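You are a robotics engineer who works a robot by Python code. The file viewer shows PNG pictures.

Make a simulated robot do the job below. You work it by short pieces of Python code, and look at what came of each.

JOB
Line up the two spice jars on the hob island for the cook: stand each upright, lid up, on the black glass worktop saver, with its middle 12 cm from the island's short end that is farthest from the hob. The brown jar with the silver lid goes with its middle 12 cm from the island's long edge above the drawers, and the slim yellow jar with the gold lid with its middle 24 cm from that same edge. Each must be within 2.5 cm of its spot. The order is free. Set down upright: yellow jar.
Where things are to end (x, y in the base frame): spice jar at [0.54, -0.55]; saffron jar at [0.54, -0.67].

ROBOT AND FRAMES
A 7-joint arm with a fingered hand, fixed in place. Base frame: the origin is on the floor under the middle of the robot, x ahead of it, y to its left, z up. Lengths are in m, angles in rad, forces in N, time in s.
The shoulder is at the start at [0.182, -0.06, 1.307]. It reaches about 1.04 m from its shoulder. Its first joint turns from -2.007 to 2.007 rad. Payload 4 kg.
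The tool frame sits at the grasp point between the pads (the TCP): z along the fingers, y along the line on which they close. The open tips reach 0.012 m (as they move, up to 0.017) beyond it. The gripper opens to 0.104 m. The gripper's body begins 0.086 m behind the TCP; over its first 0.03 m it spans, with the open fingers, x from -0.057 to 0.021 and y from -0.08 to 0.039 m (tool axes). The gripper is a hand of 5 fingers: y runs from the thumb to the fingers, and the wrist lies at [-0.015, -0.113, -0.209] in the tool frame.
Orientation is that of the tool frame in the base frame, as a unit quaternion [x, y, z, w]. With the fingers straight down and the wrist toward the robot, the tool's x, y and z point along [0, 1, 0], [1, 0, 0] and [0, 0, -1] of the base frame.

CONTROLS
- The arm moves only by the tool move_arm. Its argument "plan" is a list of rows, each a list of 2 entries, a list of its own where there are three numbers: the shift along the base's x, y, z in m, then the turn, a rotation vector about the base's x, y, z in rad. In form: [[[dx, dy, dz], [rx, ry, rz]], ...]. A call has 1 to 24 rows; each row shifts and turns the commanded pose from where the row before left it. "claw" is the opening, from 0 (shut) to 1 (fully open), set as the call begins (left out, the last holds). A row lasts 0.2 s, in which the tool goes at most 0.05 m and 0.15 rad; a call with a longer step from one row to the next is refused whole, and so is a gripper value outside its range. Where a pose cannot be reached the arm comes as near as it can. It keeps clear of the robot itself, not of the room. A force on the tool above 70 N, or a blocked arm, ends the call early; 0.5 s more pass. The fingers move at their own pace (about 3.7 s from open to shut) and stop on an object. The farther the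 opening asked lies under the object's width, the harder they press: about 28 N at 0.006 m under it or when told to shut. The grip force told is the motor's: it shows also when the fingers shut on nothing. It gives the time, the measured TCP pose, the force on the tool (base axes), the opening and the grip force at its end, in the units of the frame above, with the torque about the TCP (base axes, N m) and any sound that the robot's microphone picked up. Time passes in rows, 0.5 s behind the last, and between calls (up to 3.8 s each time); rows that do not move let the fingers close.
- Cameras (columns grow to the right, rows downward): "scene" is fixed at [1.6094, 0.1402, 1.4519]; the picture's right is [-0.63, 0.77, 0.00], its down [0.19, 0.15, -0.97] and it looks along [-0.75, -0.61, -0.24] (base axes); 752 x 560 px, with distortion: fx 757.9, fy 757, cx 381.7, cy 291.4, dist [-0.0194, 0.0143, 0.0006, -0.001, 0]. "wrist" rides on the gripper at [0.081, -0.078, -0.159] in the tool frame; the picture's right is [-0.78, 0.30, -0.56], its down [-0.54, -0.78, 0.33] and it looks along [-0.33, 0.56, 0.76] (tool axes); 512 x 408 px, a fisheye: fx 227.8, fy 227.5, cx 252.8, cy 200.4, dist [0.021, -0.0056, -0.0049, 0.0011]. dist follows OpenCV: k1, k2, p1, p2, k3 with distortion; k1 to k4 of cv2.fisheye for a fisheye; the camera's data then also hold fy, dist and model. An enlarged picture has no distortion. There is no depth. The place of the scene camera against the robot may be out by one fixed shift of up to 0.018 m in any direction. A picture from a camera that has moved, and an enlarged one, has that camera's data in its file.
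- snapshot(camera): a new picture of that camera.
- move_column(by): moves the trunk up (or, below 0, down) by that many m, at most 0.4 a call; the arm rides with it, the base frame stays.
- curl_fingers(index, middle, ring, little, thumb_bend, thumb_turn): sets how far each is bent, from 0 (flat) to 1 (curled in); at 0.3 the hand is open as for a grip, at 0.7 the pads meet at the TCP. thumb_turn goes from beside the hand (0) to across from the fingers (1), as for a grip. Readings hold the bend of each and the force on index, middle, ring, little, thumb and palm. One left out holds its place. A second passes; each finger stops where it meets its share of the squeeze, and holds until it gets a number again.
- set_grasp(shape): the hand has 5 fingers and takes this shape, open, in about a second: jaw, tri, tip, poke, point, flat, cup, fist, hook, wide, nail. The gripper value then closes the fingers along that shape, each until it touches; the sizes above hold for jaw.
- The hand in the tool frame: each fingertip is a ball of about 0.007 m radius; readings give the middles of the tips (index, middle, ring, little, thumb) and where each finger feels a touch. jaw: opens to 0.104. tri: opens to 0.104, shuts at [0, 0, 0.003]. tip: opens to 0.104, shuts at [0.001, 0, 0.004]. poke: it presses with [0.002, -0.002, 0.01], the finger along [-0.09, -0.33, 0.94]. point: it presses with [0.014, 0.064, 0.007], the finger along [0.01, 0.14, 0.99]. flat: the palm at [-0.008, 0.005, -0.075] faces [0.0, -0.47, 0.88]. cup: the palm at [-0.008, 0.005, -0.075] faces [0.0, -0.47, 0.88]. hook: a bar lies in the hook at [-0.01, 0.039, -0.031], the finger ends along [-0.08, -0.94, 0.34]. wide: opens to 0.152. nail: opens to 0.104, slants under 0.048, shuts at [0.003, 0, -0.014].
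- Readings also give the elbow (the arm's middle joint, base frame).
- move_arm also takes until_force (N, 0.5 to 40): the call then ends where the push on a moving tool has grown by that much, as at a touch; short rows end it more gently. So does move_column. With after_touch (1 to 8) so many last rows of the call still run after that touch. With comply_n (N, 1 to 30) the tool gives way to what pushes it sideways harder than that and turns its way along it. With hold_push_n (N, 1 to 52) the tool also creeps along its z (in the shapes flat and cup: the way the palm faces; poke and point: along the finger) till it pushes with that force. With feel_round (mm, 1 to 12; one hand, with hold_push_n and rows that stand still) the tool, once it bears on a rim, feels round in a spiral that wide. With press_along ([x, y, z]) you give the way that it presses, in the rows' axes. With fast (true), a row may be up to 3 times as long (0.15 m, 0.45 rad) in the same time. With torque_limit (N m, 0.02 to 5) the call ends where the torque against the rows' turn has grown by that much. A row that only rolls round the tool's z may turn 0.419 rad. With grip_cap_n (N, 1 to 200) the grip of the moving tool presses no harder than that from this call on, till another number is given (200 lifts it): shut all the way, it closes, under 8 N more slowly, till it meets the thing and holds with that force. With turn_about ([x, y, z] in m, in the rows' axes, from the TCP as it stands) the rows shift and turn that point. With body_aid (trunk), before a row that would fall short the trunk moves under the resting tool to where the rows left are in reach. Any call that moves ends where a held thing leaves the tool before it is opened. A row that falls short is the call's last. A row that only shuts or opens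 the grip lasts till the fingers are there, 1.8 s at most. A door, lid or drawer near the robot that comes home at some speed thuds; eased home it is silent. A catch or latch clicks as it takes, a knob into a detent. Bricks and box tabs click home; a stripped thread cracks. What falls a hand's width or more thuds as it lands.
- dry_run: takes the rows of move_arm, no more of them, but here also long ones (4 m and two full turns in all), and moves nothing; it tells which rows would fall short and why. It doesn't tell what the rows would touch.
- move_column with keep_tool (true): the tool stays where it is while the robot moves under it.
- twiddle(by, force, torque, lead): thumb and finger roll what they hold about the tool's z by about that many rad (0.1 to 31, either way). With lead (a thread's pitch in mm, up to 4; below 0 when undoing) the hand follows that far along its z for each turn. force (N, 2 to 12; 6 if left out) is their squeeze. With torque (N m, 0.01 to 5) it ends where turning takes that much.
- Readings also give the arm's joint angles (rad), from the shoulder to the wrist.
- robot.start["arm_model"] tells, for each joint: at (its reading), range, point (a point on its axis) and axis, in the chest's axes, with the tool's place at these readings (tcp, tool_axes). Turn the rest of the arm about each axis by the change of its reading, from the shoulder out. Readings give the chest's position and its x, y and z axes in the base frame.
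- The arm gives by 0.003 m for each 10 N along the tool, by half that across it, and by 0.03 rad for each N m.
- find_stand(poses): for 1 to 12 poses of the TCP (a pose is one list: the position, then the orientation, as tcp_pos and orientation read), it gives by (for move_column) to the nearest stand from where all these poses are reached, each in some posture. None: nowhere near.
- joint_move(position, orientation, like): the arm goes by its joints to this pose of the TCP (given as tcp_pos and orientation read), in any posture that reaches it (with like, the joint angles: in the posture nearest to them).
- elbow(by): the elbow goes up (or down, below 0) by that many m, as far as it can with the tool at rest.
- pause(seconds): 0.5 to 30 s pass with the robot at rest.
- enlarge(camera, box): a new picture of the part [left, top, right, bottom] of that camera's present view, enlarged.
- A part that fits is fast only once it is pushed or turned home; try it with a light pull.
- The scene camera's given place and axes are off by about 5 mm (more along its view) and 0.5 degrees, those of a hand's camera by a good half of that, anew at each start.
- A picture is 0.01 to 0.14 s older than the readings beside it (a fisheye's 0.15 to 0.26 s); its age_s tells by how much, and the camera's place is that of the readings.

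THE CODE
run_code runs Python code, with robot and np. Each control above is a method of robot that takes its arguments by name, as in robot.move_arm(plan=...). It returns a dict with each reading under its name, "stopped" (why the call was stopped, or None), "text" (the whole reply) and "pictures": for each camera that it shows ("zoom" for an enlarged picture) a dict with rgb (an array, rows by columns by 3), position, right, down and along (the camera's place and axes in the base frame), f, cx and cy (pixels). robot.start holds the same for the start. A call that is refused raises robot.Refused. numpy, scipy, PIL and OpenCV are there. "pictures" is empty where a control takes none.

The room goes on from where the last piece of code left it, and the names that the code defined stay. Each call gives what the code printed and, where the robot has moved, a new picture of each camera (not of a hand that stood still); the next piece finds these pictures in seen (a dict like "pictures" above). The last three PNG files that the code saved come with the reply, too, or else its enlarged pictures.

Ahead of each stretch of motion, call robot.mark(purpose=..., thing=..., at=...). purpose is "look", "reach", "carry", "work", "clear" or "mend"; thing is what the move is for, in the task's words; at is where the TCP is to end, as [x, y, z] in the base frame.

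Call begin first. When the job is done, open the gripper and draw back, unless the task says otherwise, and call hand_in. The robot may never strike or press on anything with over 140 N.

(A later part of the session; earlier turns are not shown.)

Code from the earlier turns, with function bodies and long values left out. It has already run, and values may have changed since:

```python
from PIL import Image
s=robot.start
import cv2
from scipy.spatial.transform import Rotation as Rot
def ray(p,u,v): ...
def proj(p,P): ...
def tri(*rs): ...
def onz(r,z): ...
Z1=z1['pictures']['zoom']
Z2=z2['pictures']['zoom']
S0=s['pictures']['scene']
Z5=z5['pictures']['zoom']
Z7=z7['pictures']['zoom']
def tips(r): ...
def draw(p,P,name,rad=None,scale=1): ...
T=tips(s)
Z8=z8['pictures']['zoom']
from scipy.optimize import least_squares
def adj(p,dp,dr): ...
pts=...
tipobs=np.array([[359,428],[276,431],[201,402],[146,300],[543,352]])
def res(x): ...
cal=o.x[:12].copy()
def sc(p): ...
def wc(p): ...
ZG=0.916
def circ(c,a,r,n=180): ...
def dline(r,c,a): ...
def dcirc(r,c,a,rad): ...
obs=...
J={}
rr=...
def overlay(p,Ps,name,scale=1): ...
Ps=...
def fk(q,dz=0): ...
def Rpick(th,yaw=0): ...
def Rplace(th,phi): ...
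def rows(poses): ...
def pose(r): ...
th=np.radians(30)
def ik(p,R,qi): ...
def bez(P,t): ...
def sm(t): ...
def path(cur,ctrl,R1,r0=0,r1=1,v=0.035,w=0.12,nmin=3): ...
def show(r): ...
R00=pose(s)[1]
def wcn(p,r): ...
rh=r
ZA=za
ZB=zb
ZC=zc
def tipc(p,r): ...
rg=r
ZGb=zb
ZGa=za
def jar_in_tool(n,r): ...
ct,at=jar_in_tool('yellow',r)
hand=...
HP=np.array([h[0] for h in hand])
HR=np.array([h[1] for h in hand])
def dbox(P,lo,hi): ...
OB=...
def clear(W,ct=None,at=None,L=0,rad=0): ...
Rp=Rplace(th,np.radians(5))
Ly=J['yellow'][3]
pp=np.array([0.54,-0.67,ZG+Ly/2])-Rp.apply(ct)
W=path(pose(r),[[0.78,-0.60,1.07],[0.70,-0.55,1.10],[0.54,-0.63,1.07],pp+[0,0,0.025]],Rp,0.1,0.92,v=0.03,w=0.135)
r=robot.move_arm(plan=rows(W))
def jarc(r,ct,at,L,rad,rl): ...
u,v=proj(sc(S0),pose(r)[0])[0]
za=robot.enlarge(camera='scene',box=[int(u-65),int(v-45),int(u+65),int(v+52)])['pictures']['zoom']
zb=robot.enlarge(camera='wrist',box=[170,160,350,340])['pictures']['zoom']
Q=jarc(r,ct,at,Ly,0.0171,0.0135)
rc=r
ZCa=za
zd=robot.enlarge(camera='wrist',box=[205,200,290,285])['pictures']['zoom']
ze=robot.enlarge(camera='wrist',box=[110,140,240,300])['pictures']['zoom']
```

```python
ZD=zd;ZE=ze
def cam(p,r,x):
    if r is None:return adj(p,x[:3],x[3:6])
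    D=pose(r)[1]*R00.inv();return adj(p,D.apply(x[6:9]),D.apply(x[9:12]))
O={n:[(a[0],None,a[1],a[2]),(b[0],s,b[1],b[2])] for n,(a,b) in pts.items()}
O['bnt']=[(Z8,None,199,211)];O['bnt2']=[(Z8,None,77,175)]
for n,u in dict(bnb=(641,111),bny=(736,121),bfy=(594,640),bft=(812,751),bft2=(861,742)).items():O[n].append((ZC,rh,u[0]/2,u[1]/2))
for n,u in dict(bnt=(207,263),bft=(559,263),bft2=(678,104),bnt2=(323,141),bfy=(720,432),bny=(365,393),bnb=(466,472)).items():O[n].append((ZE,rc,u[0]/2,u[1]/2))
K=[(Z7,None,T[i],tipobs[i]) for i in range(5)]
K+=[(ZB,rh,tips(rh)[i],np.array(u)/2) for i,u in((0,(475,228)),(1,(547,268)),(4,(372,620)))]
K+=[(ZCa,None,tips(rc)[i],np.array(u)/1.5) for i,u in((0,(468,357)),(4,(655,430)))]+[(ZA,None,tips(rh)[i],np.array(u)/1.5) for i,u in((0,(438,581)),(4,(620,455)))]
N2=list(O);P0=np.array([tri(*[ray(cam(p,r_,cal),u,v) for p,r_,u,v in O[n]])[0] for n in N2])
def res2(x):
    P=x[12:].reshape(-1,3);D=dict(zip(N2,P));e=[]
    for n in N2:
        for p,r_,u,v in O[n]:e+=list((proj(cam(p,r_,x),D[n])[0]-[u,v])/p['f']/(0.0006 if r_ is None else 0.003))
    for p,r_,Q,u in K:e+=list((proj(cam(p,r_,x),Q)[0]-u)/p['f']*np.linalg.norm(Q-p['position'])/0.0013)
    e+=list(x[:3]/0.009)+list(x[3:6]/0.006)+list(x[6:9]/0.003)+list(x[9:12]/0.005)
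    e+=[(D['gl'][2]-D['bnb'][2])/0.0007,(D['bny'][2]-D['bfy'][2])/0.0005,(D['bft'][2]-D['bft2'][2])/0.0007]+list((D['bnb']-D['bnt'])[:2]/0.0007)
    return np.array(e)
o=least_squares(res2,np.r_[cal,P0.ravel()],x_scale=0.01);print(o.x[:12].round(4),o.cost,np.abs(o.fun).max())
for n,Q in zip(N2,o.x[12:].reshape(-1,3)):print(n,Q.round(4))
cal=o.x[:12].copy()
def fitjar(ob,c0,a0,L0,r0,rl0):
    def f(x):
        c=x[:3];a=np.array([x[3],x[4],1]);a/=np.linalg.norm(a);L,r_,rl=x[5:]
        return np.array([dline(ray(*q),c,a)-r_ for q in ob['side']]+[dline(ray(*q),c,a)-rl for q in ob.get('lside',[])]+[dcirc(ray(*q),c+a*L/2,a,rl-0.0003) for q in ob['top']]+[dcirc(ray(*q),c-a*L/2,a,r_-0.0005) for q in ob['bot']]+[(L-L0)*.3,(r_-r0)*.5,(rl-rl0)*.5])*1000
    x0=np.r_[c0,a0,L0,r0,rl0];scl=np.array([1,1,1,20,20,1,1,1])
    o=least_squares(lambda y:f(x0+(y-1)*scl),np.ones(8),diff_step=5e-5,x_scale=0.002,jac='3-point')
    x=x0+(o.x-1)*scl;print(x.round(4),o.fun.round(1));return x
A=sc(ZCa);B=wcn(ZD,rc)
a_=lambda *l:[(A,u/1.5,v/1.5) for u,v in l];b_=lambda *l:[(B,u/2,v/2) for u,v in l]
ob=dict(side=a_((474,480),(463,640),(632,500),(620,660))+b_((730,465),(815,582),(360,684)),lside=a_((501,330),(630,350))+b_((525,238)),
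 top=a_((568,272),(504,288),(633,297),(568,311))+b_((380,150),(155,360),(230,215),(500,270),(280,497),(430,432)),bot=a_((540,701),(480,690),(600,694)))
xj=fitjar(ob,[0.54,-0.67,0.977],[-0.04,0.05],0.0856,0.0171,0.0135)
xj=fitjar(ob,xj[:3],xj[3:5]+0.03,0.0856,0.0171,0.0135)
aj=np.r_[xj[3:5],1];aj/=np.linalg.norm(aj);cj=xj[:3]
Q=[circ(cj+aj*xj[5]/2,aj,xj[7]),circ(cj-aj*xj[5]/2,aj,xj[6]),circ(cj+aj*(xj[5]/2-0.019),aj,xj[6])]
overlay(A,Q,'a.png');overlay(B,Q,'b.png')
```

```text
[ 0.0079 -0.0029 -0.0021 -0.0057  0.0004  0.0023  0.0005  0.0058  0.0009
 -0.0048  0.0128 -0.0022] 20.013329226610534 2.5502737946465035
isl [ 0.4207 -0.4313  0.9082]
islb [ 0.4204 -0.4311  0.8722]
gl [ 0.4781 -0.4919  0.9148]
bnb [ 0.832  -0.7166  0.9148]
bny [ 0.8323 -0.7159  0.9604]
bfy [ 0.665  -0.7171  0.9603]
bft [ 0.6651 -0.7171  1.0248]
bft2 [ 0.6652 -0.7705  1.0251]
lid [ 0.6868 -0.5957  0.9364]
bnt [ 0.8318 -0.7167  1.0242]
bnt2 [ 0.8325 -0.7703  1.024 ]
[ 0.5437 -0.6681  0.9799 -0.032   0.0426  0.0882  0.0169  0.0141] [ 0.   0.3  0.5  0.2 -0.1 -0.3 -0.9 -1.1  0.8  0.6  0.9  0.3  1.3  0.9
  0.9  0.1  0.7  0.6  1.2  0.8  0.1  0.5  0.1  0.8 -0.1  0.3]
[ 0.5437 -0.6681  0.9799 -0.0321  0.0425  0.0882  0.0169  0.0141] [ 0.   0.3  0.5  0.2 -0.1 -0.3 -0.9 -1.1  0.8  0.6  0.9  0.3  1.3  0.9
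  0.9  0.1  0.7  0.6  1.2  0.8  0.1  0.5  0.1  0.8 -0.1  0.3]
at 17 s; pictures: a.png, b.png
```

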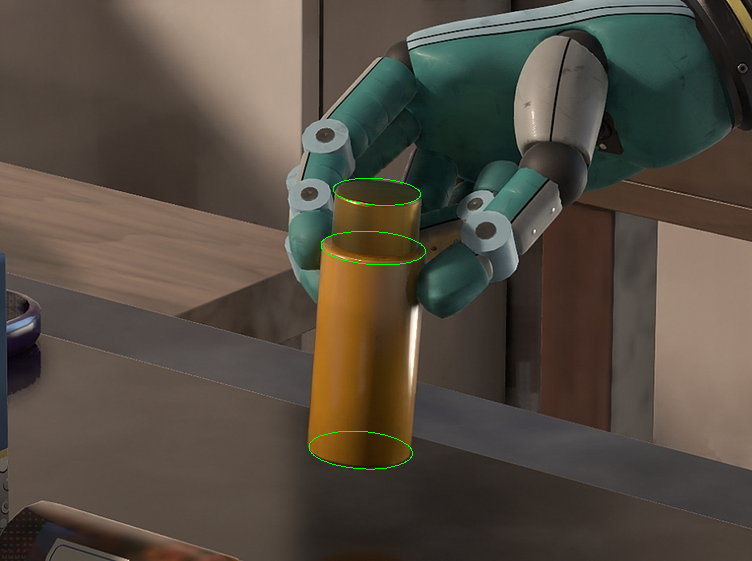

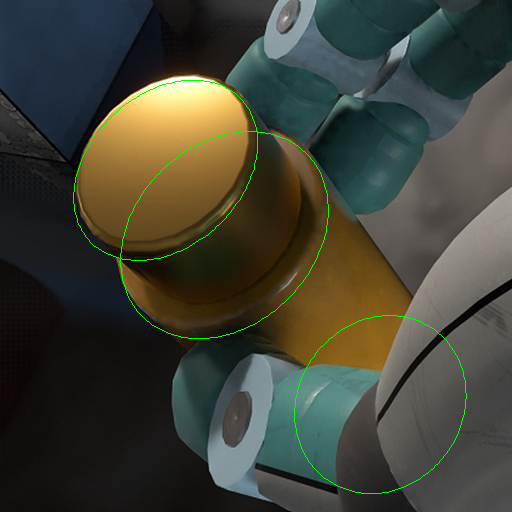

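```python
ZG=0.9152
def setdown(r,cj,aj,L,xy):
    p,R=pose(r);ax=np.cross(aj,[0,0,1]);D=Rot.from_rotvec(ax/np.linalg.norm(ax)*np.arcsin(np.linalg.norm(ax)))
    end=np.r_[xy,ZG+L/2]+D.apply(p-cj);R1=D*R
    W=path((p,R),[end+[0,0,0.005]],R1,v=0.006,w=0.03)
    W+=[(end+[0,0,0.005-0.002*i],R1) for i in range(1,7)]
    return end,W
end,W=setdown(r,cj,aj,xj[5],[0.54,-0.67]);print(end,len(W))
robot.mark(purpose='carry',thing='yellow jar',at=end.round(3).tolist())
r=robot.move_arm(plan=rows(W),until_force=2.5);show(r)
za=robot.enlarge(camera='scene',box=[350,325,480,422])['pictures']['zoom']
zb=robot.enlarge(camera='wrist',box=[170,160,350,340])['pictures']['zoom']
```

```text
[ 0.5331254  -0.67232296  0.97688983] 12
clock: 19.4
tcp_pos: [0.5314, -0.6741, 0.975]
orientation: [0.872, 0.026, 0.486, -0.041]
wrist_force: [0.2, 0.7, 0.0]
wrist_torque: [-0.02, 0.01, 0.0]
grip_width: 0.0262
gripper_force: 12.0
shape: tri
bend: [0.6, 0.62, 1.0, 1.0, 0.58, 1.0]
finger forces: [7.4, 3.5, 0.0, 0.0, 10.0, 0.1]
fingertips: [[0.0094, 0.0187, 0.0043], [-0.009, 0.0177, 0.0038], [-0.0246, -0.0046, -0.0661], [-0.0373, -0.0049, -0.0711], [-0.0004, -0.0224, 0.0032]]
touch: [[0.0087, 0.0148, 0.0044], [-0.0082, 0.0133, 0.0054], -, -, [0.0009, -0.0187, 0.0031]]
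joint angles: [1.587, 1.234, 0.398, 1.705, -0.798, -0.682, 1.138]
elbow: [0.1903, -0.4708, 1.4097]
joints allow a turn about the tool's z of: [3.142, -5.76]
trunk travel left (down, up): [-0.841, 0.069]
chest position: [0.1817, -0.0013, 1.3051]
chest axes: [[1.0, 0.0, -0.0005], [0.0, 1.0, 0.0014], [0.0005, -0.0014, 1.0]]
stopped in row 11: the force on the tool changed by as much as was asked; the commanded pose now lies on the row's line, as far along as the tool got
at 19 s; pictures: scene, wrist, 041_zoom.png, 042_zoom.png
```

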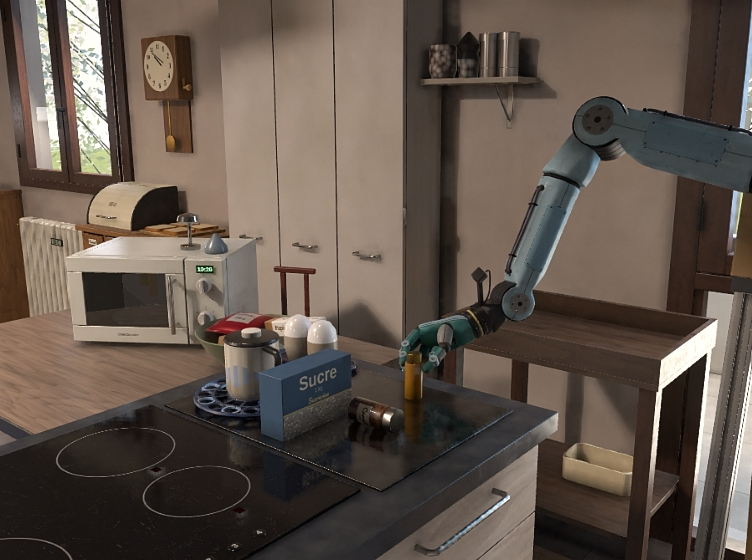

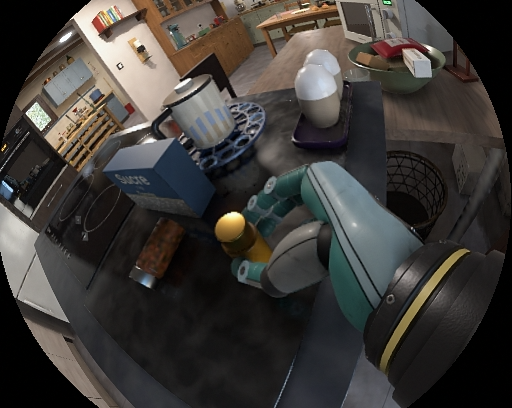

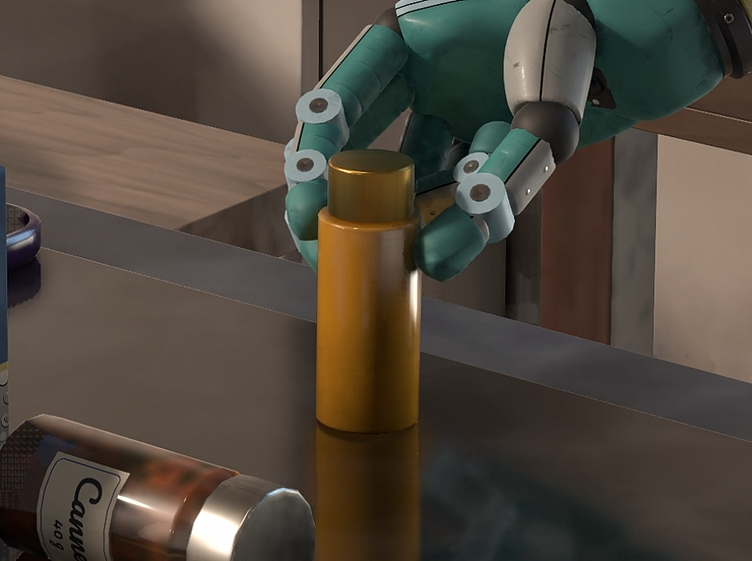

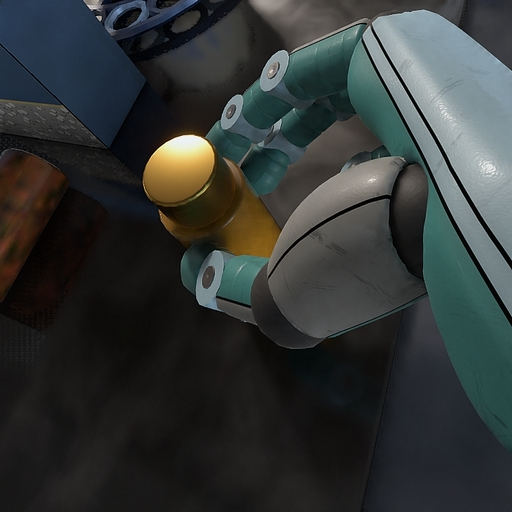

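```python
robot.mark(purpose='clear',thing='yellow jar',at=[0.51,-0.66,1.04])
r=robot.move_arm(plan=[[[0,0,0],[0,0,0]]],claw=0.66);show(r)
A=sc(Z1);B=wc(Z5);E=wcn(ZE,rc)
ob={k:[((A if q[0]['f']>3000 else B),q[1],q[2]) for q in v] for k,v in obs['brown'].items()}
ob['side']+=[(E,520/2,635/2),(E,470/2,707/2),(E,690/2,662/2),(E,620/2,785/2)]
ob['top']+=[(E,372/2,862/2),(E,445/2,900/2)];ob['bot']+=[(E,610/2,521/2),(E,680/2,546/2)]
o=least_squares(rr,J['brown'],x_scale=0.01,diff_step=1e-4);print(o.x.round(4),o.fun.round(1));J['brown']=o.x
OB['yellow']=([0.521,-0.69,0.9],[0.558,-0.652,1.004])
bx,by,byaw,Lb,rb,rlb,zg=J['brown']
Rb=Rpick(th,byaw-np.pi/2)
gb=np.array([bx+0.001,by-Lb/2+0.051,ZG+rb+0.003]);hb=gb+[0,0.025,0.05];print(gb)
p,R=pose(r)
W=path(pose(r),[p+[-0.06,0,0.06],[0.48,-0.62,1.12],[0.68,-0.55,1.10],hb],Rb,0.15,0.95,v=0.03,w=0.14);print(len(W))
clear(W)
print(robot.dry_run(plan=rows(W))['text'])
za=robot.enlarge(camera='scene',box=[350,325,480,422])['pictures']['zoom']
```

```text
clock: 21.0
tcp_pos: [0.5318, -0.6733, 0.976]
orientation: [0.872, 0.026, 0.486, -0.041]
wrist_force: [-0.6, -1.0, 0.2]
mean force: [0.35, 0.2, -0.22]
wrist_torque: [0.0, -0.01, -0.02]
grip_width: 0.068
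gripper_force: 0.0
shape: tri
bend: [0.43, 0.44, 0.95, 0.96, 0.45, 0.99]
finger forces: [0.0, 0.1, 0.1, 0.0, 0.1, 0.0]
fingertips: [[0.009, 0.041, 0.0038], [-0.0091, 0.0415, 0.0042], [-0.0255, -0.0068, -0.0558], [-0.0371, -0.0092, -0.0623], [0.0002, -0.0427, 0.0034]]
joint angles: [1.585, 1.234, 0.398, 1.705, -0.796, -0.682, 1.136]
elbow: [0.1931, -0.4727, 1.4117]
joints allow a turn about the tool's z of: [3.142, -5.76]
trunk travel left (down, up): [-0.841, 0.069]
chest position: [0.1817, -0.0013, 1.3051]
chest axes: [[1.0, 0.0, -0.0005], [0.0, 1.0, 0.0014], [0.0005, -0.0014, 1.0]]
[ 0.6879 -0.642   1.5793  0.0926  0.0207  0.0204  0.9156] [ 0.2  0.3 -0.2 -0.2  2.4 -1.3 -0.7  0.1  0.5  0.1  0.   0.6  0.2  0.4
  0.7  0.2  0.3  0.1  1.7  0.2  0.9  0.   0.6  0.4  0.2  1.   0.7  0.2
  0.4  1.4  0.4]
[ 0.68891808 -0.63731834  0.93888441]
21
[ 0.532 -0.673  0.976] {'box': 0.113, 'top': 0.026, 'brown': 0.12, 'shakers': 0.097, 'yellow': 0.008}
[ 0.524 -0.673  0.985] {'box': 0.121, 'top': 0.035, 'brown': 0.13, 'shakers': 0.097, 'yellow': 0.008}
[ 0.51  -0.669  1.004] {'box': 0.134, 'top': 0.054, 'brown': 0.147, 'shakers': 0.101, 'yellow': 0.008}
[ 0.503 -0.659  1.031] {'box': 0.141, 'top': 0.083, 'brown': 0.162, 'shakers': 0.112, 'yellow': 0.014}
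[ 0.506 -0.65   1.048] {'box': 0.139, 'top': 0.106, 'brown': 0.165, 'shakers': 0.126, 'yellow': 0.028}
[ 0.512 -0.642  1.058] {'box': 0.135, 'top': 0.123, 'brown': 0.165, 'shakers': 0.139, 'yellow': 0.039}
[ 0.519 -0.635  1.065] {'box': 0.131, 'top': 0.129, 'brown': 0.162, 'shakers': 0.151, 'yellow': 0.049}
[ 0.528 -0.629  1.071] {'box': 0.126, 'top': 0.132, 'brown': 0.158, 'shakers': 0.164, 'yellow': 0.057}
[ 0.537 -0.623  1.075] {'box': 0.122, 'top': 0.135, 'brown': 0.153, 'shakers': 0.173, 'yellow': 0.063}
[ 0.548 -0.617  1.078] {'box': 0.118, 'top': 0.136, 'brown': 0.147, 'shakers': 0.18, 'yellow': 0.068}
[ 0.559 -0.611  1.079] {'box': 0.113, 'top': 0.137, 'brown': 0.14, 'shakers': 0.188, 'yellow': 0.075}
[ 0.571 -0.606  1.08 ] {'box': 0.109, 'top': 0.138, 'brown': 0.133, 'shakers': 0.196, 'yellow': 0.081}
[ 0.584 -0.602  1.079] {'box': 0.106, 'top': 0.138, 'brown': 0.125, 'shakers': 0.204, 'yellow': 0.081}
[ 0.597 -0.597  1.077] {'box': 0.104, 'top': 0.136, 'brown': 0.117, 'shakers': 0.212, 'yellow': 0.081}
[ 0.612 -0.594  1.073] {'box': 0.103, 'top': 0.134, 'brown': 0.108, 'shakers': 0.221, 'yellow': 0.081}
[ 0.628 -0.591  1.067] {'box': 0.104, 'top': 0.13, 'brown': 0.097, 'shakers': 0.231, 'yellow': 0.081}
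[ 0.646 -0.59   1.057] {'box': 0.104, 'top': 0.122, 'brown': 0.085, 'shakers': 0.241, 'yellow': 0.083}
[ 0.667 -0.592  1.039] {'box': 0.101, 'top': 0.106, 'brown': 0.064, 'shakers': 0.244, 'yellow': 0.085}
[ 0.682 -0.6    1.015] {'box': 0.089, 'top': 0.08, 'brown': 0.039, 'shakers': 0.238, 'yellow': 0.088}
[ 0.688 -0.608  0.998] {'box': 0.075, 'top': 0.063, 'brown': 0.025, 'shakers': 0.232, 'yellow': 0.088}
[ 0.689 -0.612  0.989] {'box': 0.068, 'top': 0.054, 'brown': 0.018, 'shakers': 0.228, 'yellow': 0.087}
every row is in reach
fingertips at the last pose, as now bent (base frame): [[0.73, -0.606, 0.98], [0.73, -0.621, 0.989], [0.682, -0.606, 1.049], [0.681, -0.613, 1.06], [0.646, -0.614, 0.985]]
at 21 s; pictures: scene, wrist, 046_zoom.png
```

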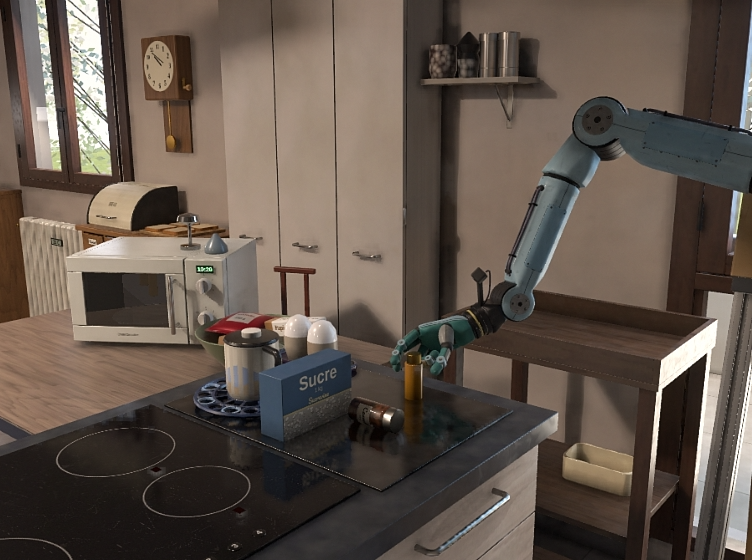

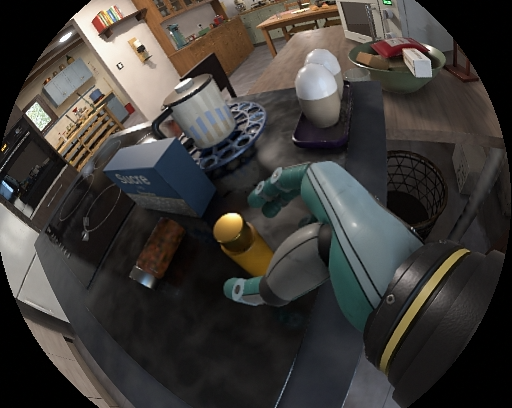

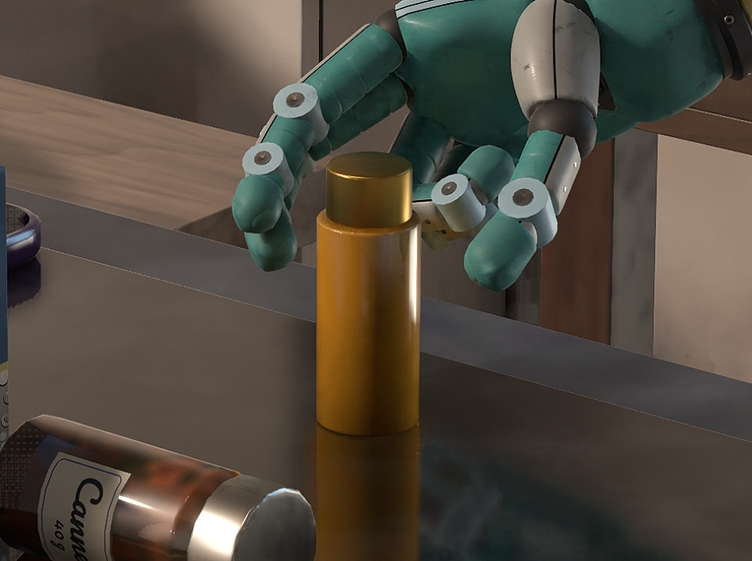

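```python
W=path(pose(r),[p+[-0.06,-0.008,0.065],[0.48,-0.63,1.12],[0.68,-0.55,1.10],hb],Rb,0.15,0.95,v=0.03,w=0.14)
robot.mark(purpose='reach',thing='brown jar',at=gb.round(3).tolist())
r=robot.move_arm(plan=rows(W));show(r)
za=robot.enlarge(camera='scene',box=[310,335,460,447])['pictures']['zoom']
zb=robot.enlarge(camera='wrist',box=[170,160,350,340])['pictures']['zoom']
a=np.array([np.cos(byaw),np.sin(byaw),0]);c=np.array([bx,by,zg+rb]);Pb=[circ(c+a*Lb/2,a,rlb),circ(c-a*Lb/2,a,rb)]
overlay(sc(za),Pb+tipc(za,r),'a.png');overlay(wcn(zb,r),Pb+tipc(zb,r),'b.png',1.5)
```

```text
clock: 25.6
tcp_pos: [0.689, -0.6113, 0.9894]
orientation: [0.683, 0.684, -0.182, 0.183]
wrist_force: [-0.3, 0.3, 0.5]
wrist_torque: [0.03, 0.0, -0.02]
grip_width: 0.0685
gripper_force: 0.0
shape: tri
bend: [0.43, 0.44, 0.95, 0.96, 0.44, 0.99]
finger forces: [0.0, 0.0, 0.0, 0.1, 0.1, 0.0]
fingertips: [[0.009, 0.041, 0.0038], [-0.0088, 0.042, 0.0035], [-0.0255, -0.0068, -0.0558], [-0.0371, -0.0092, -0.0623], [0.0002, -0.0427, 0.0034]]
joint angles: [0.764, 1.042, -0.143, 1.593, -0.75, -0.401, -0.141]
elbow: [0.4553, -0.3298, 1.484]
joints allow a turn about the tool's z of: [6.283, -0.175]
trunk travel left (down, up): [-0.841, 0.069]
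chest position: [0.1821, -0.0009, 1.3051]
chest axes: [[1.0, 0.0002, -0.0008], [-0.0002, 1.0, 0.0011], [0.0008, -0.0011, 1.0]]
at 26 s; pictures: scene, wrist, a.png, b.png
```

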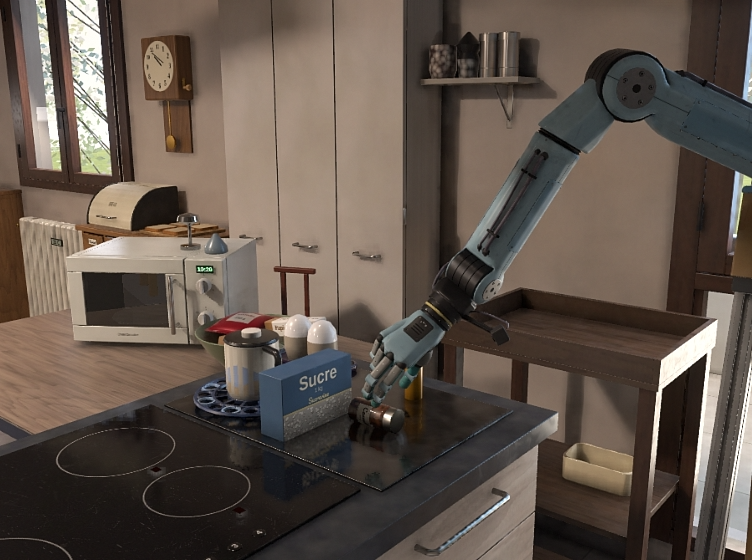

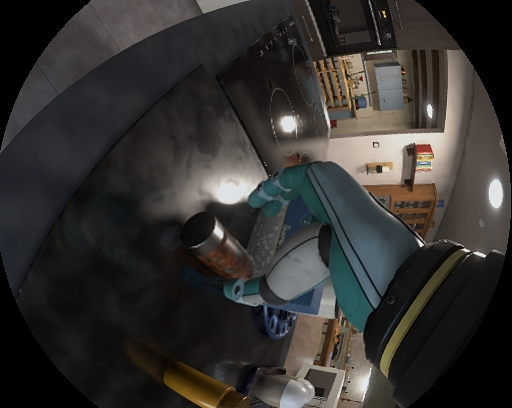

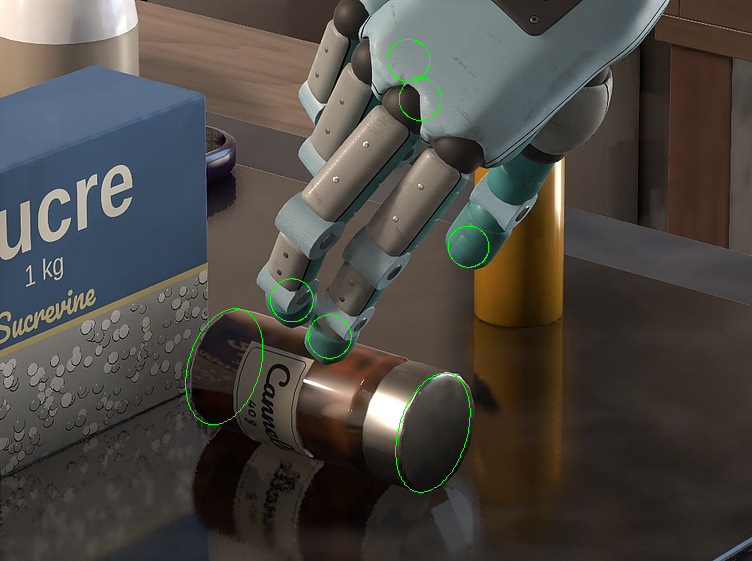

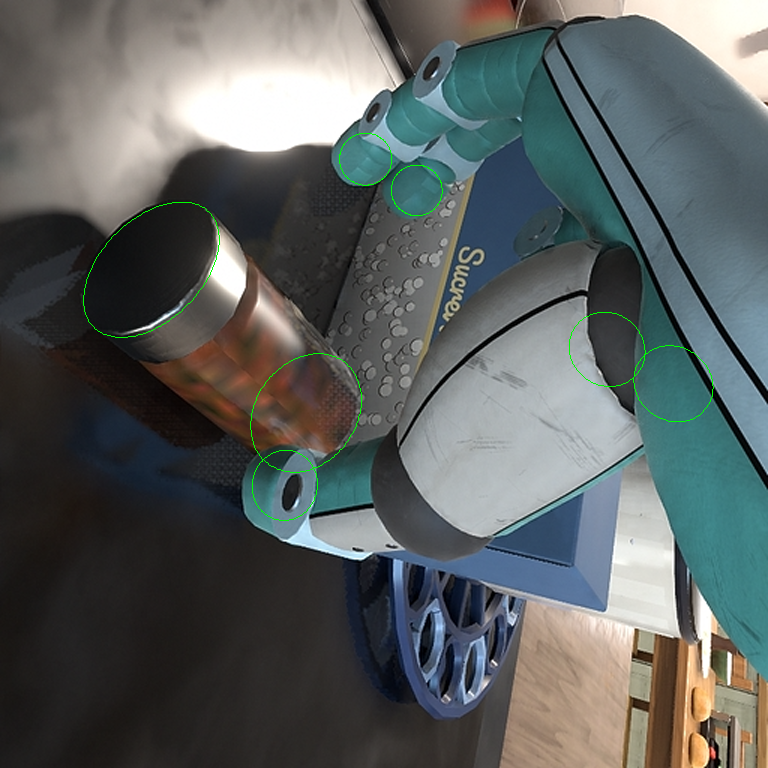

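```python
robot.mark(purpose='reach',thing='brown jar',at=gb.round(3).tolist())
r=robot.move_arm(plan=rows(path(pose(r),[gb+[0,0,-0.001]],Rb,v=0.015)),until_force=6);print(r['tcp_pos'],r['stopped'])
if r['stopped'] is None:
    r=robot.move_arm(plan=[[[0,0,0],[0,0,0]]],claw=0,grip_cap_n=15);show(r)
ct,at=jar_in_tool('brown',r);print(ct,at)
Rp=Rplace(th,np.radians(10))
pp=np.array([0.54,-0.55,ZG+Lb/2])-Rp.apply(ct);print(pp)
OB.pop('brown',None)
W=path(pose(r),[[0.69,-0.61,1.06],[0.66,-0.53,1.08],[0.54,-0.53,1.06],pp+[0,0,0.028]],Rp,0.1,0.92,v=0.03,w=0.135);print(len(W))
clear(W,ct,at,Lb,rb)
print(robot.dry_run(plan=rows(W))['text'])
ZGb=robot.enlarge(camera='wrist',box=[170,160,350,340])['pictures']['zoom']
```

```text
[0.6882, -0.6386, 0.9362] None
clock: 31.0
tcp_pos: [0.6881, -0.6387, 0.9361]
orientation: [0.68, 0.687, -0.181, 0.183]
wrist_force: [-1.2, 0.2, -0.5]
mean force: [0.11, -0.05, -0.08]
wrist_torque: [-0.01, 0.03, 0.0]
grip_width: 0.0342
gripper_force: 15.4
shape: tri
bend: [0.58, 0.57, 1.0, 1.0, 0.55, 1.0]
finger forces: [6.7, 6.8, 0.0, 0.1, 13.6, 0.1]
fingertips: [[0.0089, 0.0221, 0.0038], [-0.0098, 0.0232, 0.0043], [-0.025, -0.0073, -0.062], [-0.0363, -0.0071, -0.0678], [0.0001, -0.0268, 0.003]]
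touch: [[0.0093, 0.0178, 0.0035], [-0.0087, 0.0194, 0.0042], -, -, [0.0002, -0.0213, 0.003]]
joint angles: [0.812, 1.173, -0.127, 1.461, -0.791, -0.41, -0.131]
elbow: [0.4571, -0.3596, 1.4322]
joints allow a turn about the tool's z of: [3.316, -0.175]
trunk travel left (down, up): [-0.841, 0.069]
chest position: [0.1821, -0.0011, 1.3051]
chest axes: [[1.0, 0.0, -0.0008], [0.0, 1.0, 0.0012], [0.0008, -0.0012, 1.0]]
[-0.00295522 -0.00021607  0.00152165] [ 0.8675808   0.00175864 -0.49729313]
[ 0.54019491 -0.55018504  0.96481581]
21
[ 0.688 -0.639  0.936] {'box': 0.04, 'top': 0.002, 'shakers': 0.203, 'yellow': 0.072, 'j_box': 0.025, 'j_top': 0.0, 'j_shakers': 0.18, 'j_yellow': 0.11}
[ 0.688 -0.636  0.948] {'box': 0.043, 'top': 0.013, 'shakers': 0.206, 'yellow': 0.078, 'j_box': 0.027, 'j_top': 0.011, 'j_shakers': 0.183, 'j_yellow': 0.11}
[ 0.687 -0.628  0.97 ] {'box': 0.05, 'top': 0.036, 'shakers': 0.212, 'yellow': 0.081, 'j_box': 0.035, 'j_top': 0.033, 'j_shakers': 0.189, 'j_yellow': 0.109}
[ 0.684 -0.616  0.997] {'box': 0.066, 'top': 0.063, 'shakers': 0.223, 'yellow': 0.082, 'j_box': 0.047, 'j_top': 0.059, 'j_shakers': 0.197, 'j_yellow': 0.105}
[ 0.678 -0.602  1.02 ] {'box': 0.083, 'top': 0.087, 'shakers': 0.236, 'yellow': 0.085, 'j_box': 0.06, 'j_top': 0.079, 'j_shakers': 0.207, 'j_yellow': 0.096}
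[ 0.671 -0.591  1.033] {'box': 0.094, 'top': 0.097, 'shakers': 0.238, 'yellow': 0.09, 'j_box': 0.07, 'j_top': 0.087, 'j_shakers': 0.215, 'j_yellow': 0.089}
[ 0.664 -0.583  1.041] {'box': 0.1, 'top': 0.103, 'shakers': 0.237, 'yellow': 0.095, 'j_box': 0.078, 'j_top': 0.091, 'j_shakers': 0.221, 'j_yellow': 0.084}
[ 0.657 -0.576  1.047] {'box': 0.105, 'top': 0.107, 'shakers': 0.236, 'yellow': 0.101, 'j_box': 0.086, 'j_top': 0.093, 'j_shakers': 0.226, 'j_yellow': 0.08}
[ 0.649 -0.57   1.051] {'box': 0.109, 'top': 0.11, 'shakers': 0.234, 'yellow': 0.107, 'j_box': 0.093, 'j_top': 0.093, 'j_shakers': 0.23, 'j_yellow': 0.078}
[ 0.642 -0.564  1.054] {'box': 0.114, 'top': 0.112, 'shakers': 0.233, 'yellow': 0.104, 'j_box': 0.102, 'j_top': 0.093, 'j_shakers': 0.234, 'j_yellow': 0.077}
[ 0.634 -0.559  1.055] {'box': 0.118, 'top': 0.113, 'shakers': 0.233, 'yellow': 0.095, 'j_box': 0.111, 'j_top': 0.092, 'j_shakers': 0.238, 'j_yellow': 0.077}
[ 0.625 -0.555  1.056] {'box': 0.121, 'top': 0.114, 'shakers': 0.233, 'yellow': 0.086, 'j_box': 0.12, 'j_top': 0.09, 'j_shakers': 0.242, 'j_yellow': 0.076}
[ 0.617 -0.551  1.056] {'box': 0.124, 'top': 0.115, 'shakers': 0.232, 'yellow': 0.079, 'j_box': 0.13, 'j_top': 0.088, 'j_shakers': 0.247, 'j_yellow': 0.075}
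[ 0.608 -0.547  1.055] {'box': 0.127, 'top': 0.115, 'shakers': 0.231, 'yellow': 0.073, 'j_box': 0.14, 'j_top': 0.085, 'j_shakers': 0.253, 'j_yellow': 0.075}
[ 0.598 -0.545  1.053] {'box': 0.13, 'top': 0.114, 'shakers': 0.231, 'yellow': 0.069, 'j_box': 0.15, 'j_top': 0.083, 'j_shakers': 0.259, 'j_yellow': 0.076}
[ 0.588 -0.542  1.05 ] {'box': 0.136, 'top': 0.113, 'shakers': 0.232, 'yellow': 0.068, 'j_box': 0.159, 'j_top': 0.079, 'j_shakers': 0.264, 'j_yellow': 0.079}
[ 0.577 -0.541  1.045] {'box': 0.143, 'top': 0.107, 'shakers': 0.231, 'yellow': 0.066, 'j_box': 0.169, 'j_top': 0.075, 'j_shakers': 0.27, 'j_yellow': 0.083}
[ 0.565 -0.54   1.037] {'box': 0.15, 'top': 0.092, 'shakers': 0.229, 'yellow': 0.057, 'j_box': 0.178, 'j_top': 0.069, 'j_shakers': 0.275, 'j_yellow': 0.087}
[ 0.548 -0.543  1.02 ] {'box': 0.157, 'top': 0.07, 'shakers': 0.226, 'yellow': 0.042, 'j_box': 0.186, 'j_top': 0.054, 'j_shakers': 0.276, 'j_yellow': 0.088}
[ 0.541 -0.547  1.002] {'box': 0.158, 'top': 0.051, 'shakers': 0.221, 'yellow': 0.033, 'j_box': 0.187, 'j_top': 0.036, 'j_shakers': 0.272, 'j_yellow': 0.084}
[ 0.54  -0.55   0.993] {'box': 0.156, 'top': 0.042, 'shakers': 0.218, 'yellow': 0.03, 'j_box': 0.185, 'j_top': 0.027, 'j_shakers': 0.269, 'j_yellow': 0.081}
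every row is in reach
fingertips at the last pose, as now bent (base frame): [[0.553, -0.57, 0.999], [0.544, -0.574, 0.984], [0.475, -0.554, 1.004], [0.464, -0.556, 0.996], [0.539, -0.523, 0.992]]
at 31 s; pictures: scene, wrist, 055_zoom.png
```

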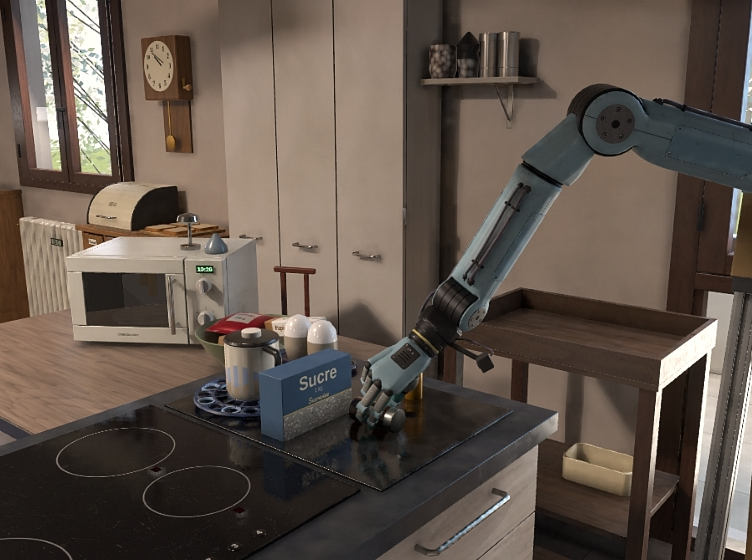

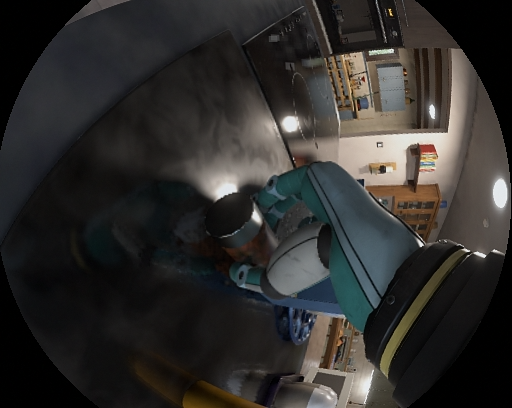

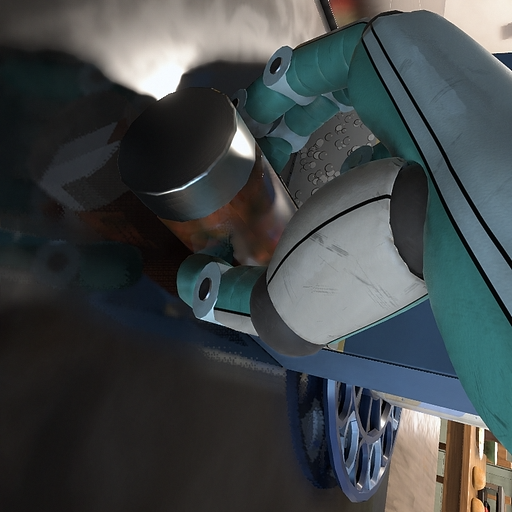

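```python
robot.mark(purpose='carry',thing='brown jar',at=pp.round(3).tolist())
r=robot.move_arm(plan=rows(W));show(r)
u,v=proj(sc(S0),pose(r)[0])[0]
za=robot.enlarge(camera='scene',box=[int(u-65),int(v-45),int(u+65),int(v+52)])['pictures']['zoom']
zb=robot.enlarge(camera='wrist',box=[190,180,300,290])['pictures']['zoom']
Q=jarc(r,ct,at,Lb,rb,rlb)
overlay(sc(za),Q,'a.png',1.5);overlay(wcn(zb,r),Q,'b.png',2)
```

```text
clock: 35.6
tcp_pos: [0.5409, -0.5497, 0.9944]
orientation: [0.862, 0.077, 0.498, -0.043]
wrist_force: [-0.7, 0.8, -0.1]
wrist_torque: [0.04, 0.01, 0.01]
grip_width: 0.0342
gripper_force: 14.7
shape: tri
bend: [0.58, 0.58, 1.0, 1.0, 0.55, 1.0]
finger forces: [7.0, 7.6, 0.1, 0.0, 14.6, 0.1]
fingertips: [[0.0089, 0.0221, 0.0038], [-0.0077, 0.0232, 0.0045], [-0.0251, -0.0046, -0.0651], [-0.0368, -0.0059, -0.0718], [0.0001, -0.0268, 0.003]]
touch: [[0.0083, 0.0185, 0.0035], [-0.0086, 0.0191, 0.0041], -, -, [0.0, -0.0216, 0.0027]]
joint angles: [1.573, 1.166, 0.4, 2.039, -0.696, -0.927, 0.908]
elbow: [0.1975, -0.4636, 1.4369]
joints allow a turn about the tool's z of: [4.014, -5.585]
trunk travel left (down, up): [-0.841, 0.069]
chest position: [0.1817, -0.0012, 1.3051]
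chest axes: [[1.0, 0.0, -0.0005], [0.0, 1.0, 0.0013], [0.0005, -0.0013, 1.0]]
at 36 s; pictures: scene, wrist, a.png, b.png
```

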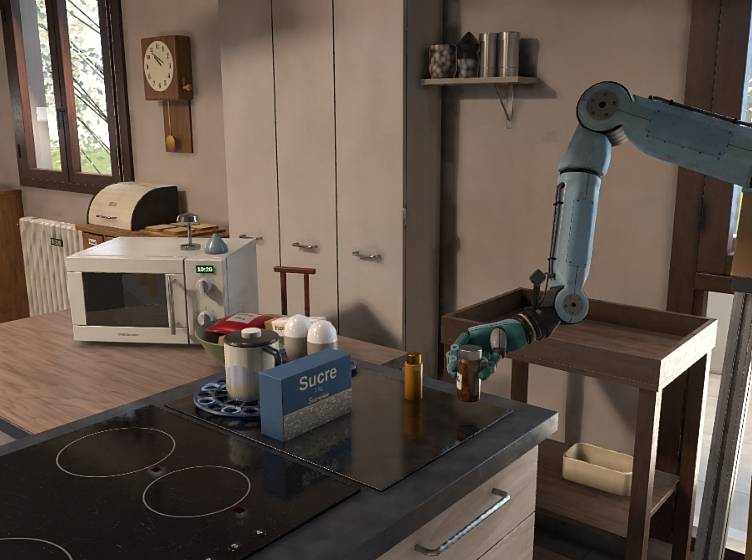

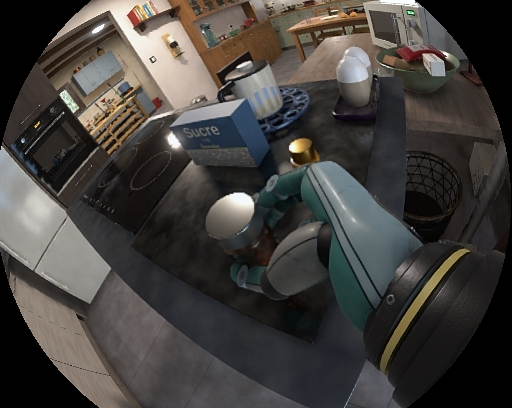

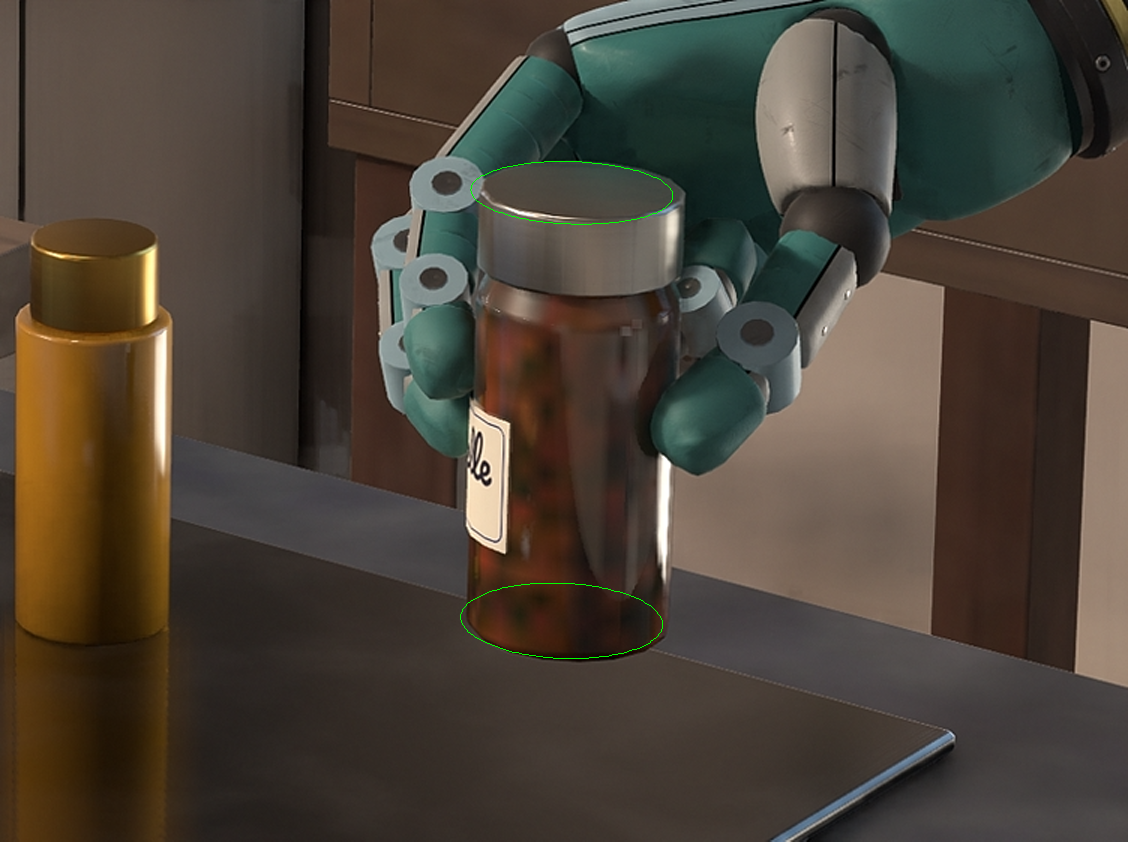

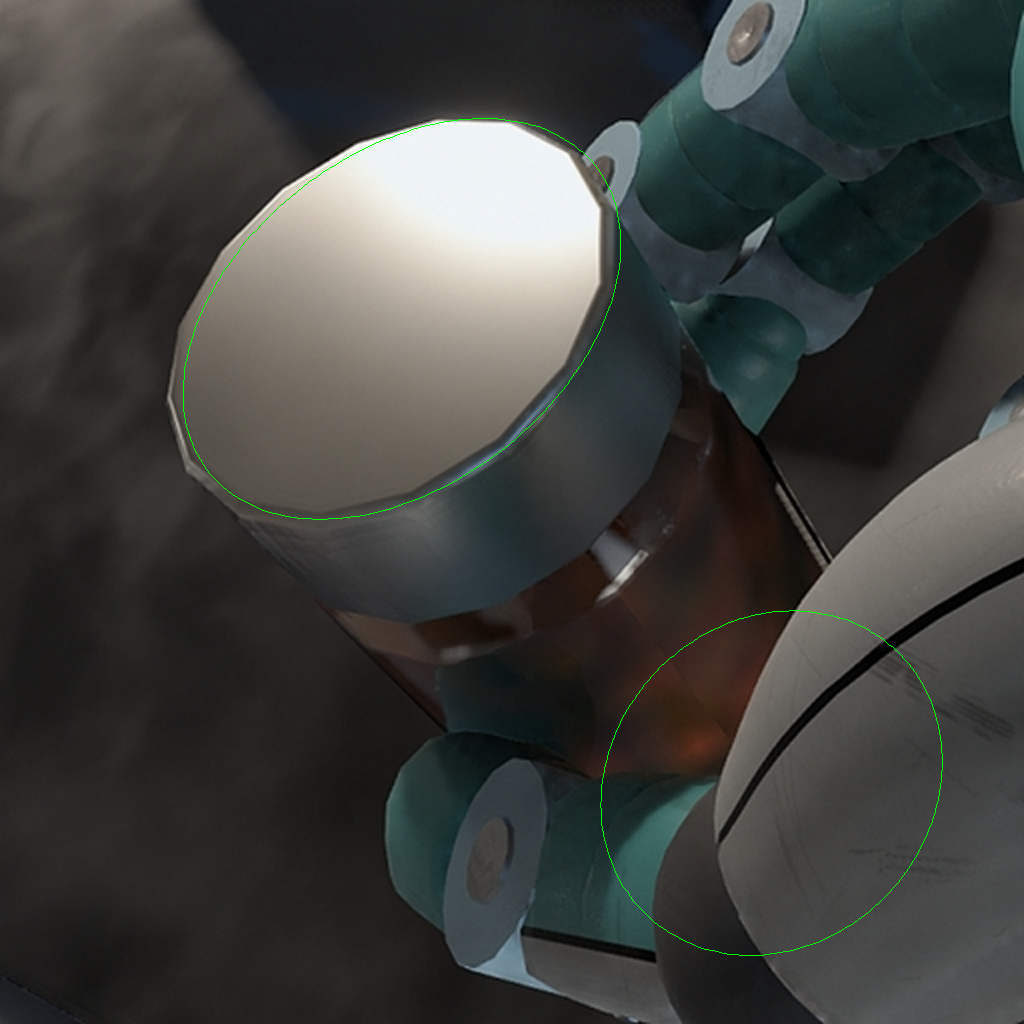

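```python
p,R=pose(r);cj=p+R.apply(ct)+[0,0.0015,0];aj=R.apply(at)+[-0.003,0.004,0];aj/=np.linalg.norm(aj);print(cj,aj)
end,W=setdown(r,cj,aj,Lb,[0.541,-0.549]);print(end,len(W))
robot.mark(purpose='carry',thing='brown jar',at=end.round(3).tolist())
r=robot.move_arm(plan=rows(W),until_force=2.5);show(r)
za=robot.enlarge(camera='scene',box=[395,335,525,432])['pictures']['zoom']
```

```text
[ 0.54070728 -0.54802357  0.99107928] [-3.99633644e-04  5.28135713e-03  9.99985974e-01]
[ 0.54119404 -0.55069395  0.96480743] 13
clock: 38.2
tcp_pos: [0.5401, -0.5505, 0.9651]
orientation: [0.864, 0.076, 0.496, -0.045]
wrist_force: [0.8, -0.7, 1.0]
wrist_torque: [-0.03, 0.0, 0.03]
grip_width: 0.0346
gripper_force: 15.1
shape: tri
bend: [0.58, 0.58, 1.0, 1.0, 0.55, 1.0]
finger forces: [7.0, 7.8, 0.0, 0.1, 14.5, 0.0]
fingertips: [[0.0089, 0.0221, 0.0038], [-0.0086, 0.023, 0.0016], [-0.0251, -0.0046, -0.0651], [-0.0368, -0.0059, -0.0718], [0.0011, -0.0272, 0.0032]]
touch: [[0.0082, 0.0186, 0.0028], [-0.0079, 0.0188, 0.0037], -, -, [0.0009, -0.0225, 0.0028]]
joint angles: [1.564, 1.227, 0.382, 1.998, -0.709, -0.935, 0.897]
elbow: [0.1989, -0.4695, 1.4136]
joints allow a turn about the tool's z of: [4.014, -5.585]
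trunk travel left (down, up): [-0.841, 0.069]
chest position: [0.1817, -0.0012, 1.3051]
chest axes: [[1.0, 0.0, -0.0005], [0.0, 1.0, 0.0013], [0.0005, -0.0013, 1.0]]
stopped in row 10: the force on the tool changed by as much as was asked; the commanded pose now lies on the row's line, as far along as the tool got
at 38 s; pictures: scene, wrist, 062_zoom.png
```

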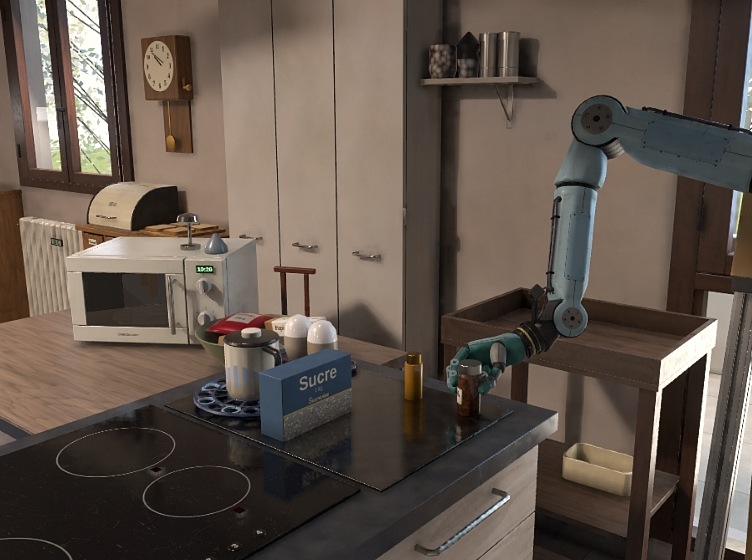

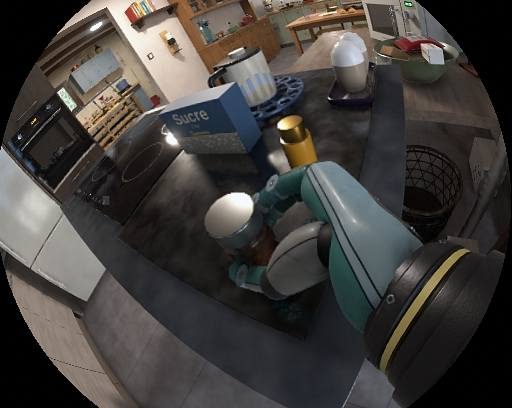

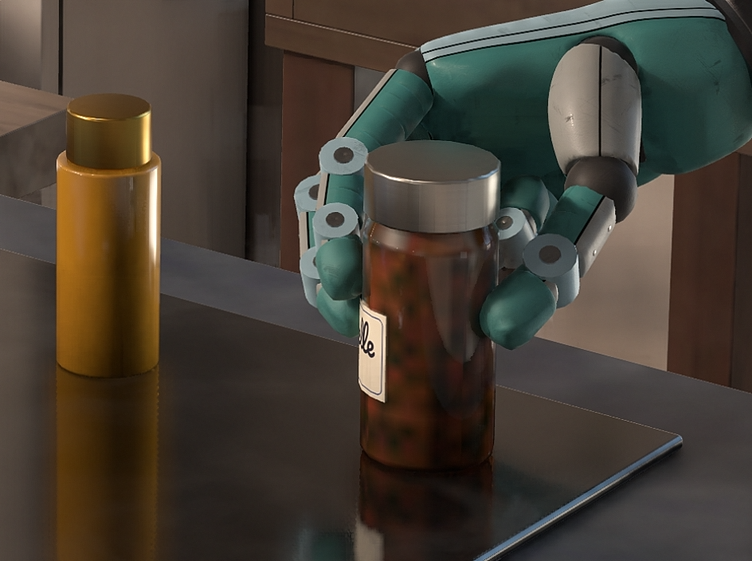

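```python
p,R=pose(r);back=-R.apply([0,0,1]);back[2]=0;back/=np.linalg.norm(back)
fin=np.array([0.49,-0.55,1.13])
mk=lambda r:path(pose(r),[p+back*0.06+[0,0,0.05],fin],R,v=0.03)
d=robot.dry_run(plan=rows(mk(r)))['text'];print(d)
assert 'every row' in d
robot.mark(purpose='clear',thing='brown jar',at=fin.tolist())
r=robot.move_arm(plan=[[[0,0,0],[0,0,0]]],claw=0.75);print(r['grip_width'],r['finger forces'])
assert r['grip_width']>0.065
r=robot.move_arm(plan=rows(mk(r)));show(r)
za=robot.enlarge(camera='scene',box=[380,320,570,462])['pictures']['zoom']
zw=robot.snapshot(camera='wrist')['pictures']['wrist']
up=np.array([0,0,1.])
Q=[circ(np.array([0.54,-0.55,ZG]),up,rb),circ(np.array([0.54,-0.55,ZG+Lb]),up,rlb),circ(np.array([0.54,-0.67,ZG]),up,0.017),circ(np.array([0.54,-0.67,ZG+0.087]),up,0.0138)]
overlay(sc(za),Q,'a.png',1.5);overlay(wcn(zw,r),Q,'b.png',2)
zf=robot.enlarge(camera='scene',box=[150,270,570,560])['pictures']['zoom']
Image.fromarray(np.hstack([Z2['rgb'],zf['rgb']])).save('c.png')
```

```text
every row is in reach
fingertips at the last pose, as now bent (base frame): [[0.503, -0.571, 1.136], [0.494, -0.573, 1.122], [0.422, -0.558, 1.141], [0.411, -0.559, 1.134], [0.489, -0.523, 1.13]]
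0.0783 [0.0, 0.0, 0.0, 0.1, 0.0, 0.0]
clock: 42.1
tcp_pos: [0.4905, -0.5511, 1.1306]
orientation: [0.863, 0.077, 0.497, -0.043]
wrist_force: [-0.4, 0.3, 1.3]
wrist_torque: [0.03, 0.0, 0.01]
grip_width: 0.0783
gripper_force: 0.0
shape: tri
bend: [0.4, 0.4, 0.95, 0.97, 0.4, 0.99]
finger forces: [0.0, 0.0, 0.1, 0.0, 0.0, 0.1]
fingertips: [[0.0092, 0.0448, 0.0039], [-0.0084, 0.0455, 0.0038], [-0.0255, -0.007, -0.0551], [-0.0364, -0.0072, -0.0623], [0.0003, -0.0472, 0.0033]]
joint angles: [1.669, 0.803, 0.401, 2.218, -0.817, -0.84, 1.145]
elbow: [0.1658, -0.3898, 1.5724]
joints allow a turn about the tool's z of: [3.84, -5.585]
trunk travel left (down, up): [-0.841, 0.069]
chest position: [0.1817, -0.001, 1.3048]
chest axes: [[1.0, -0.0001, -0.0004], [0.0001, 1.0, 0.0011], [0.0004, -0.0011, 1.0]]
at 42 s; pictures: scene, wrist, a.png, b.png, c.png
```

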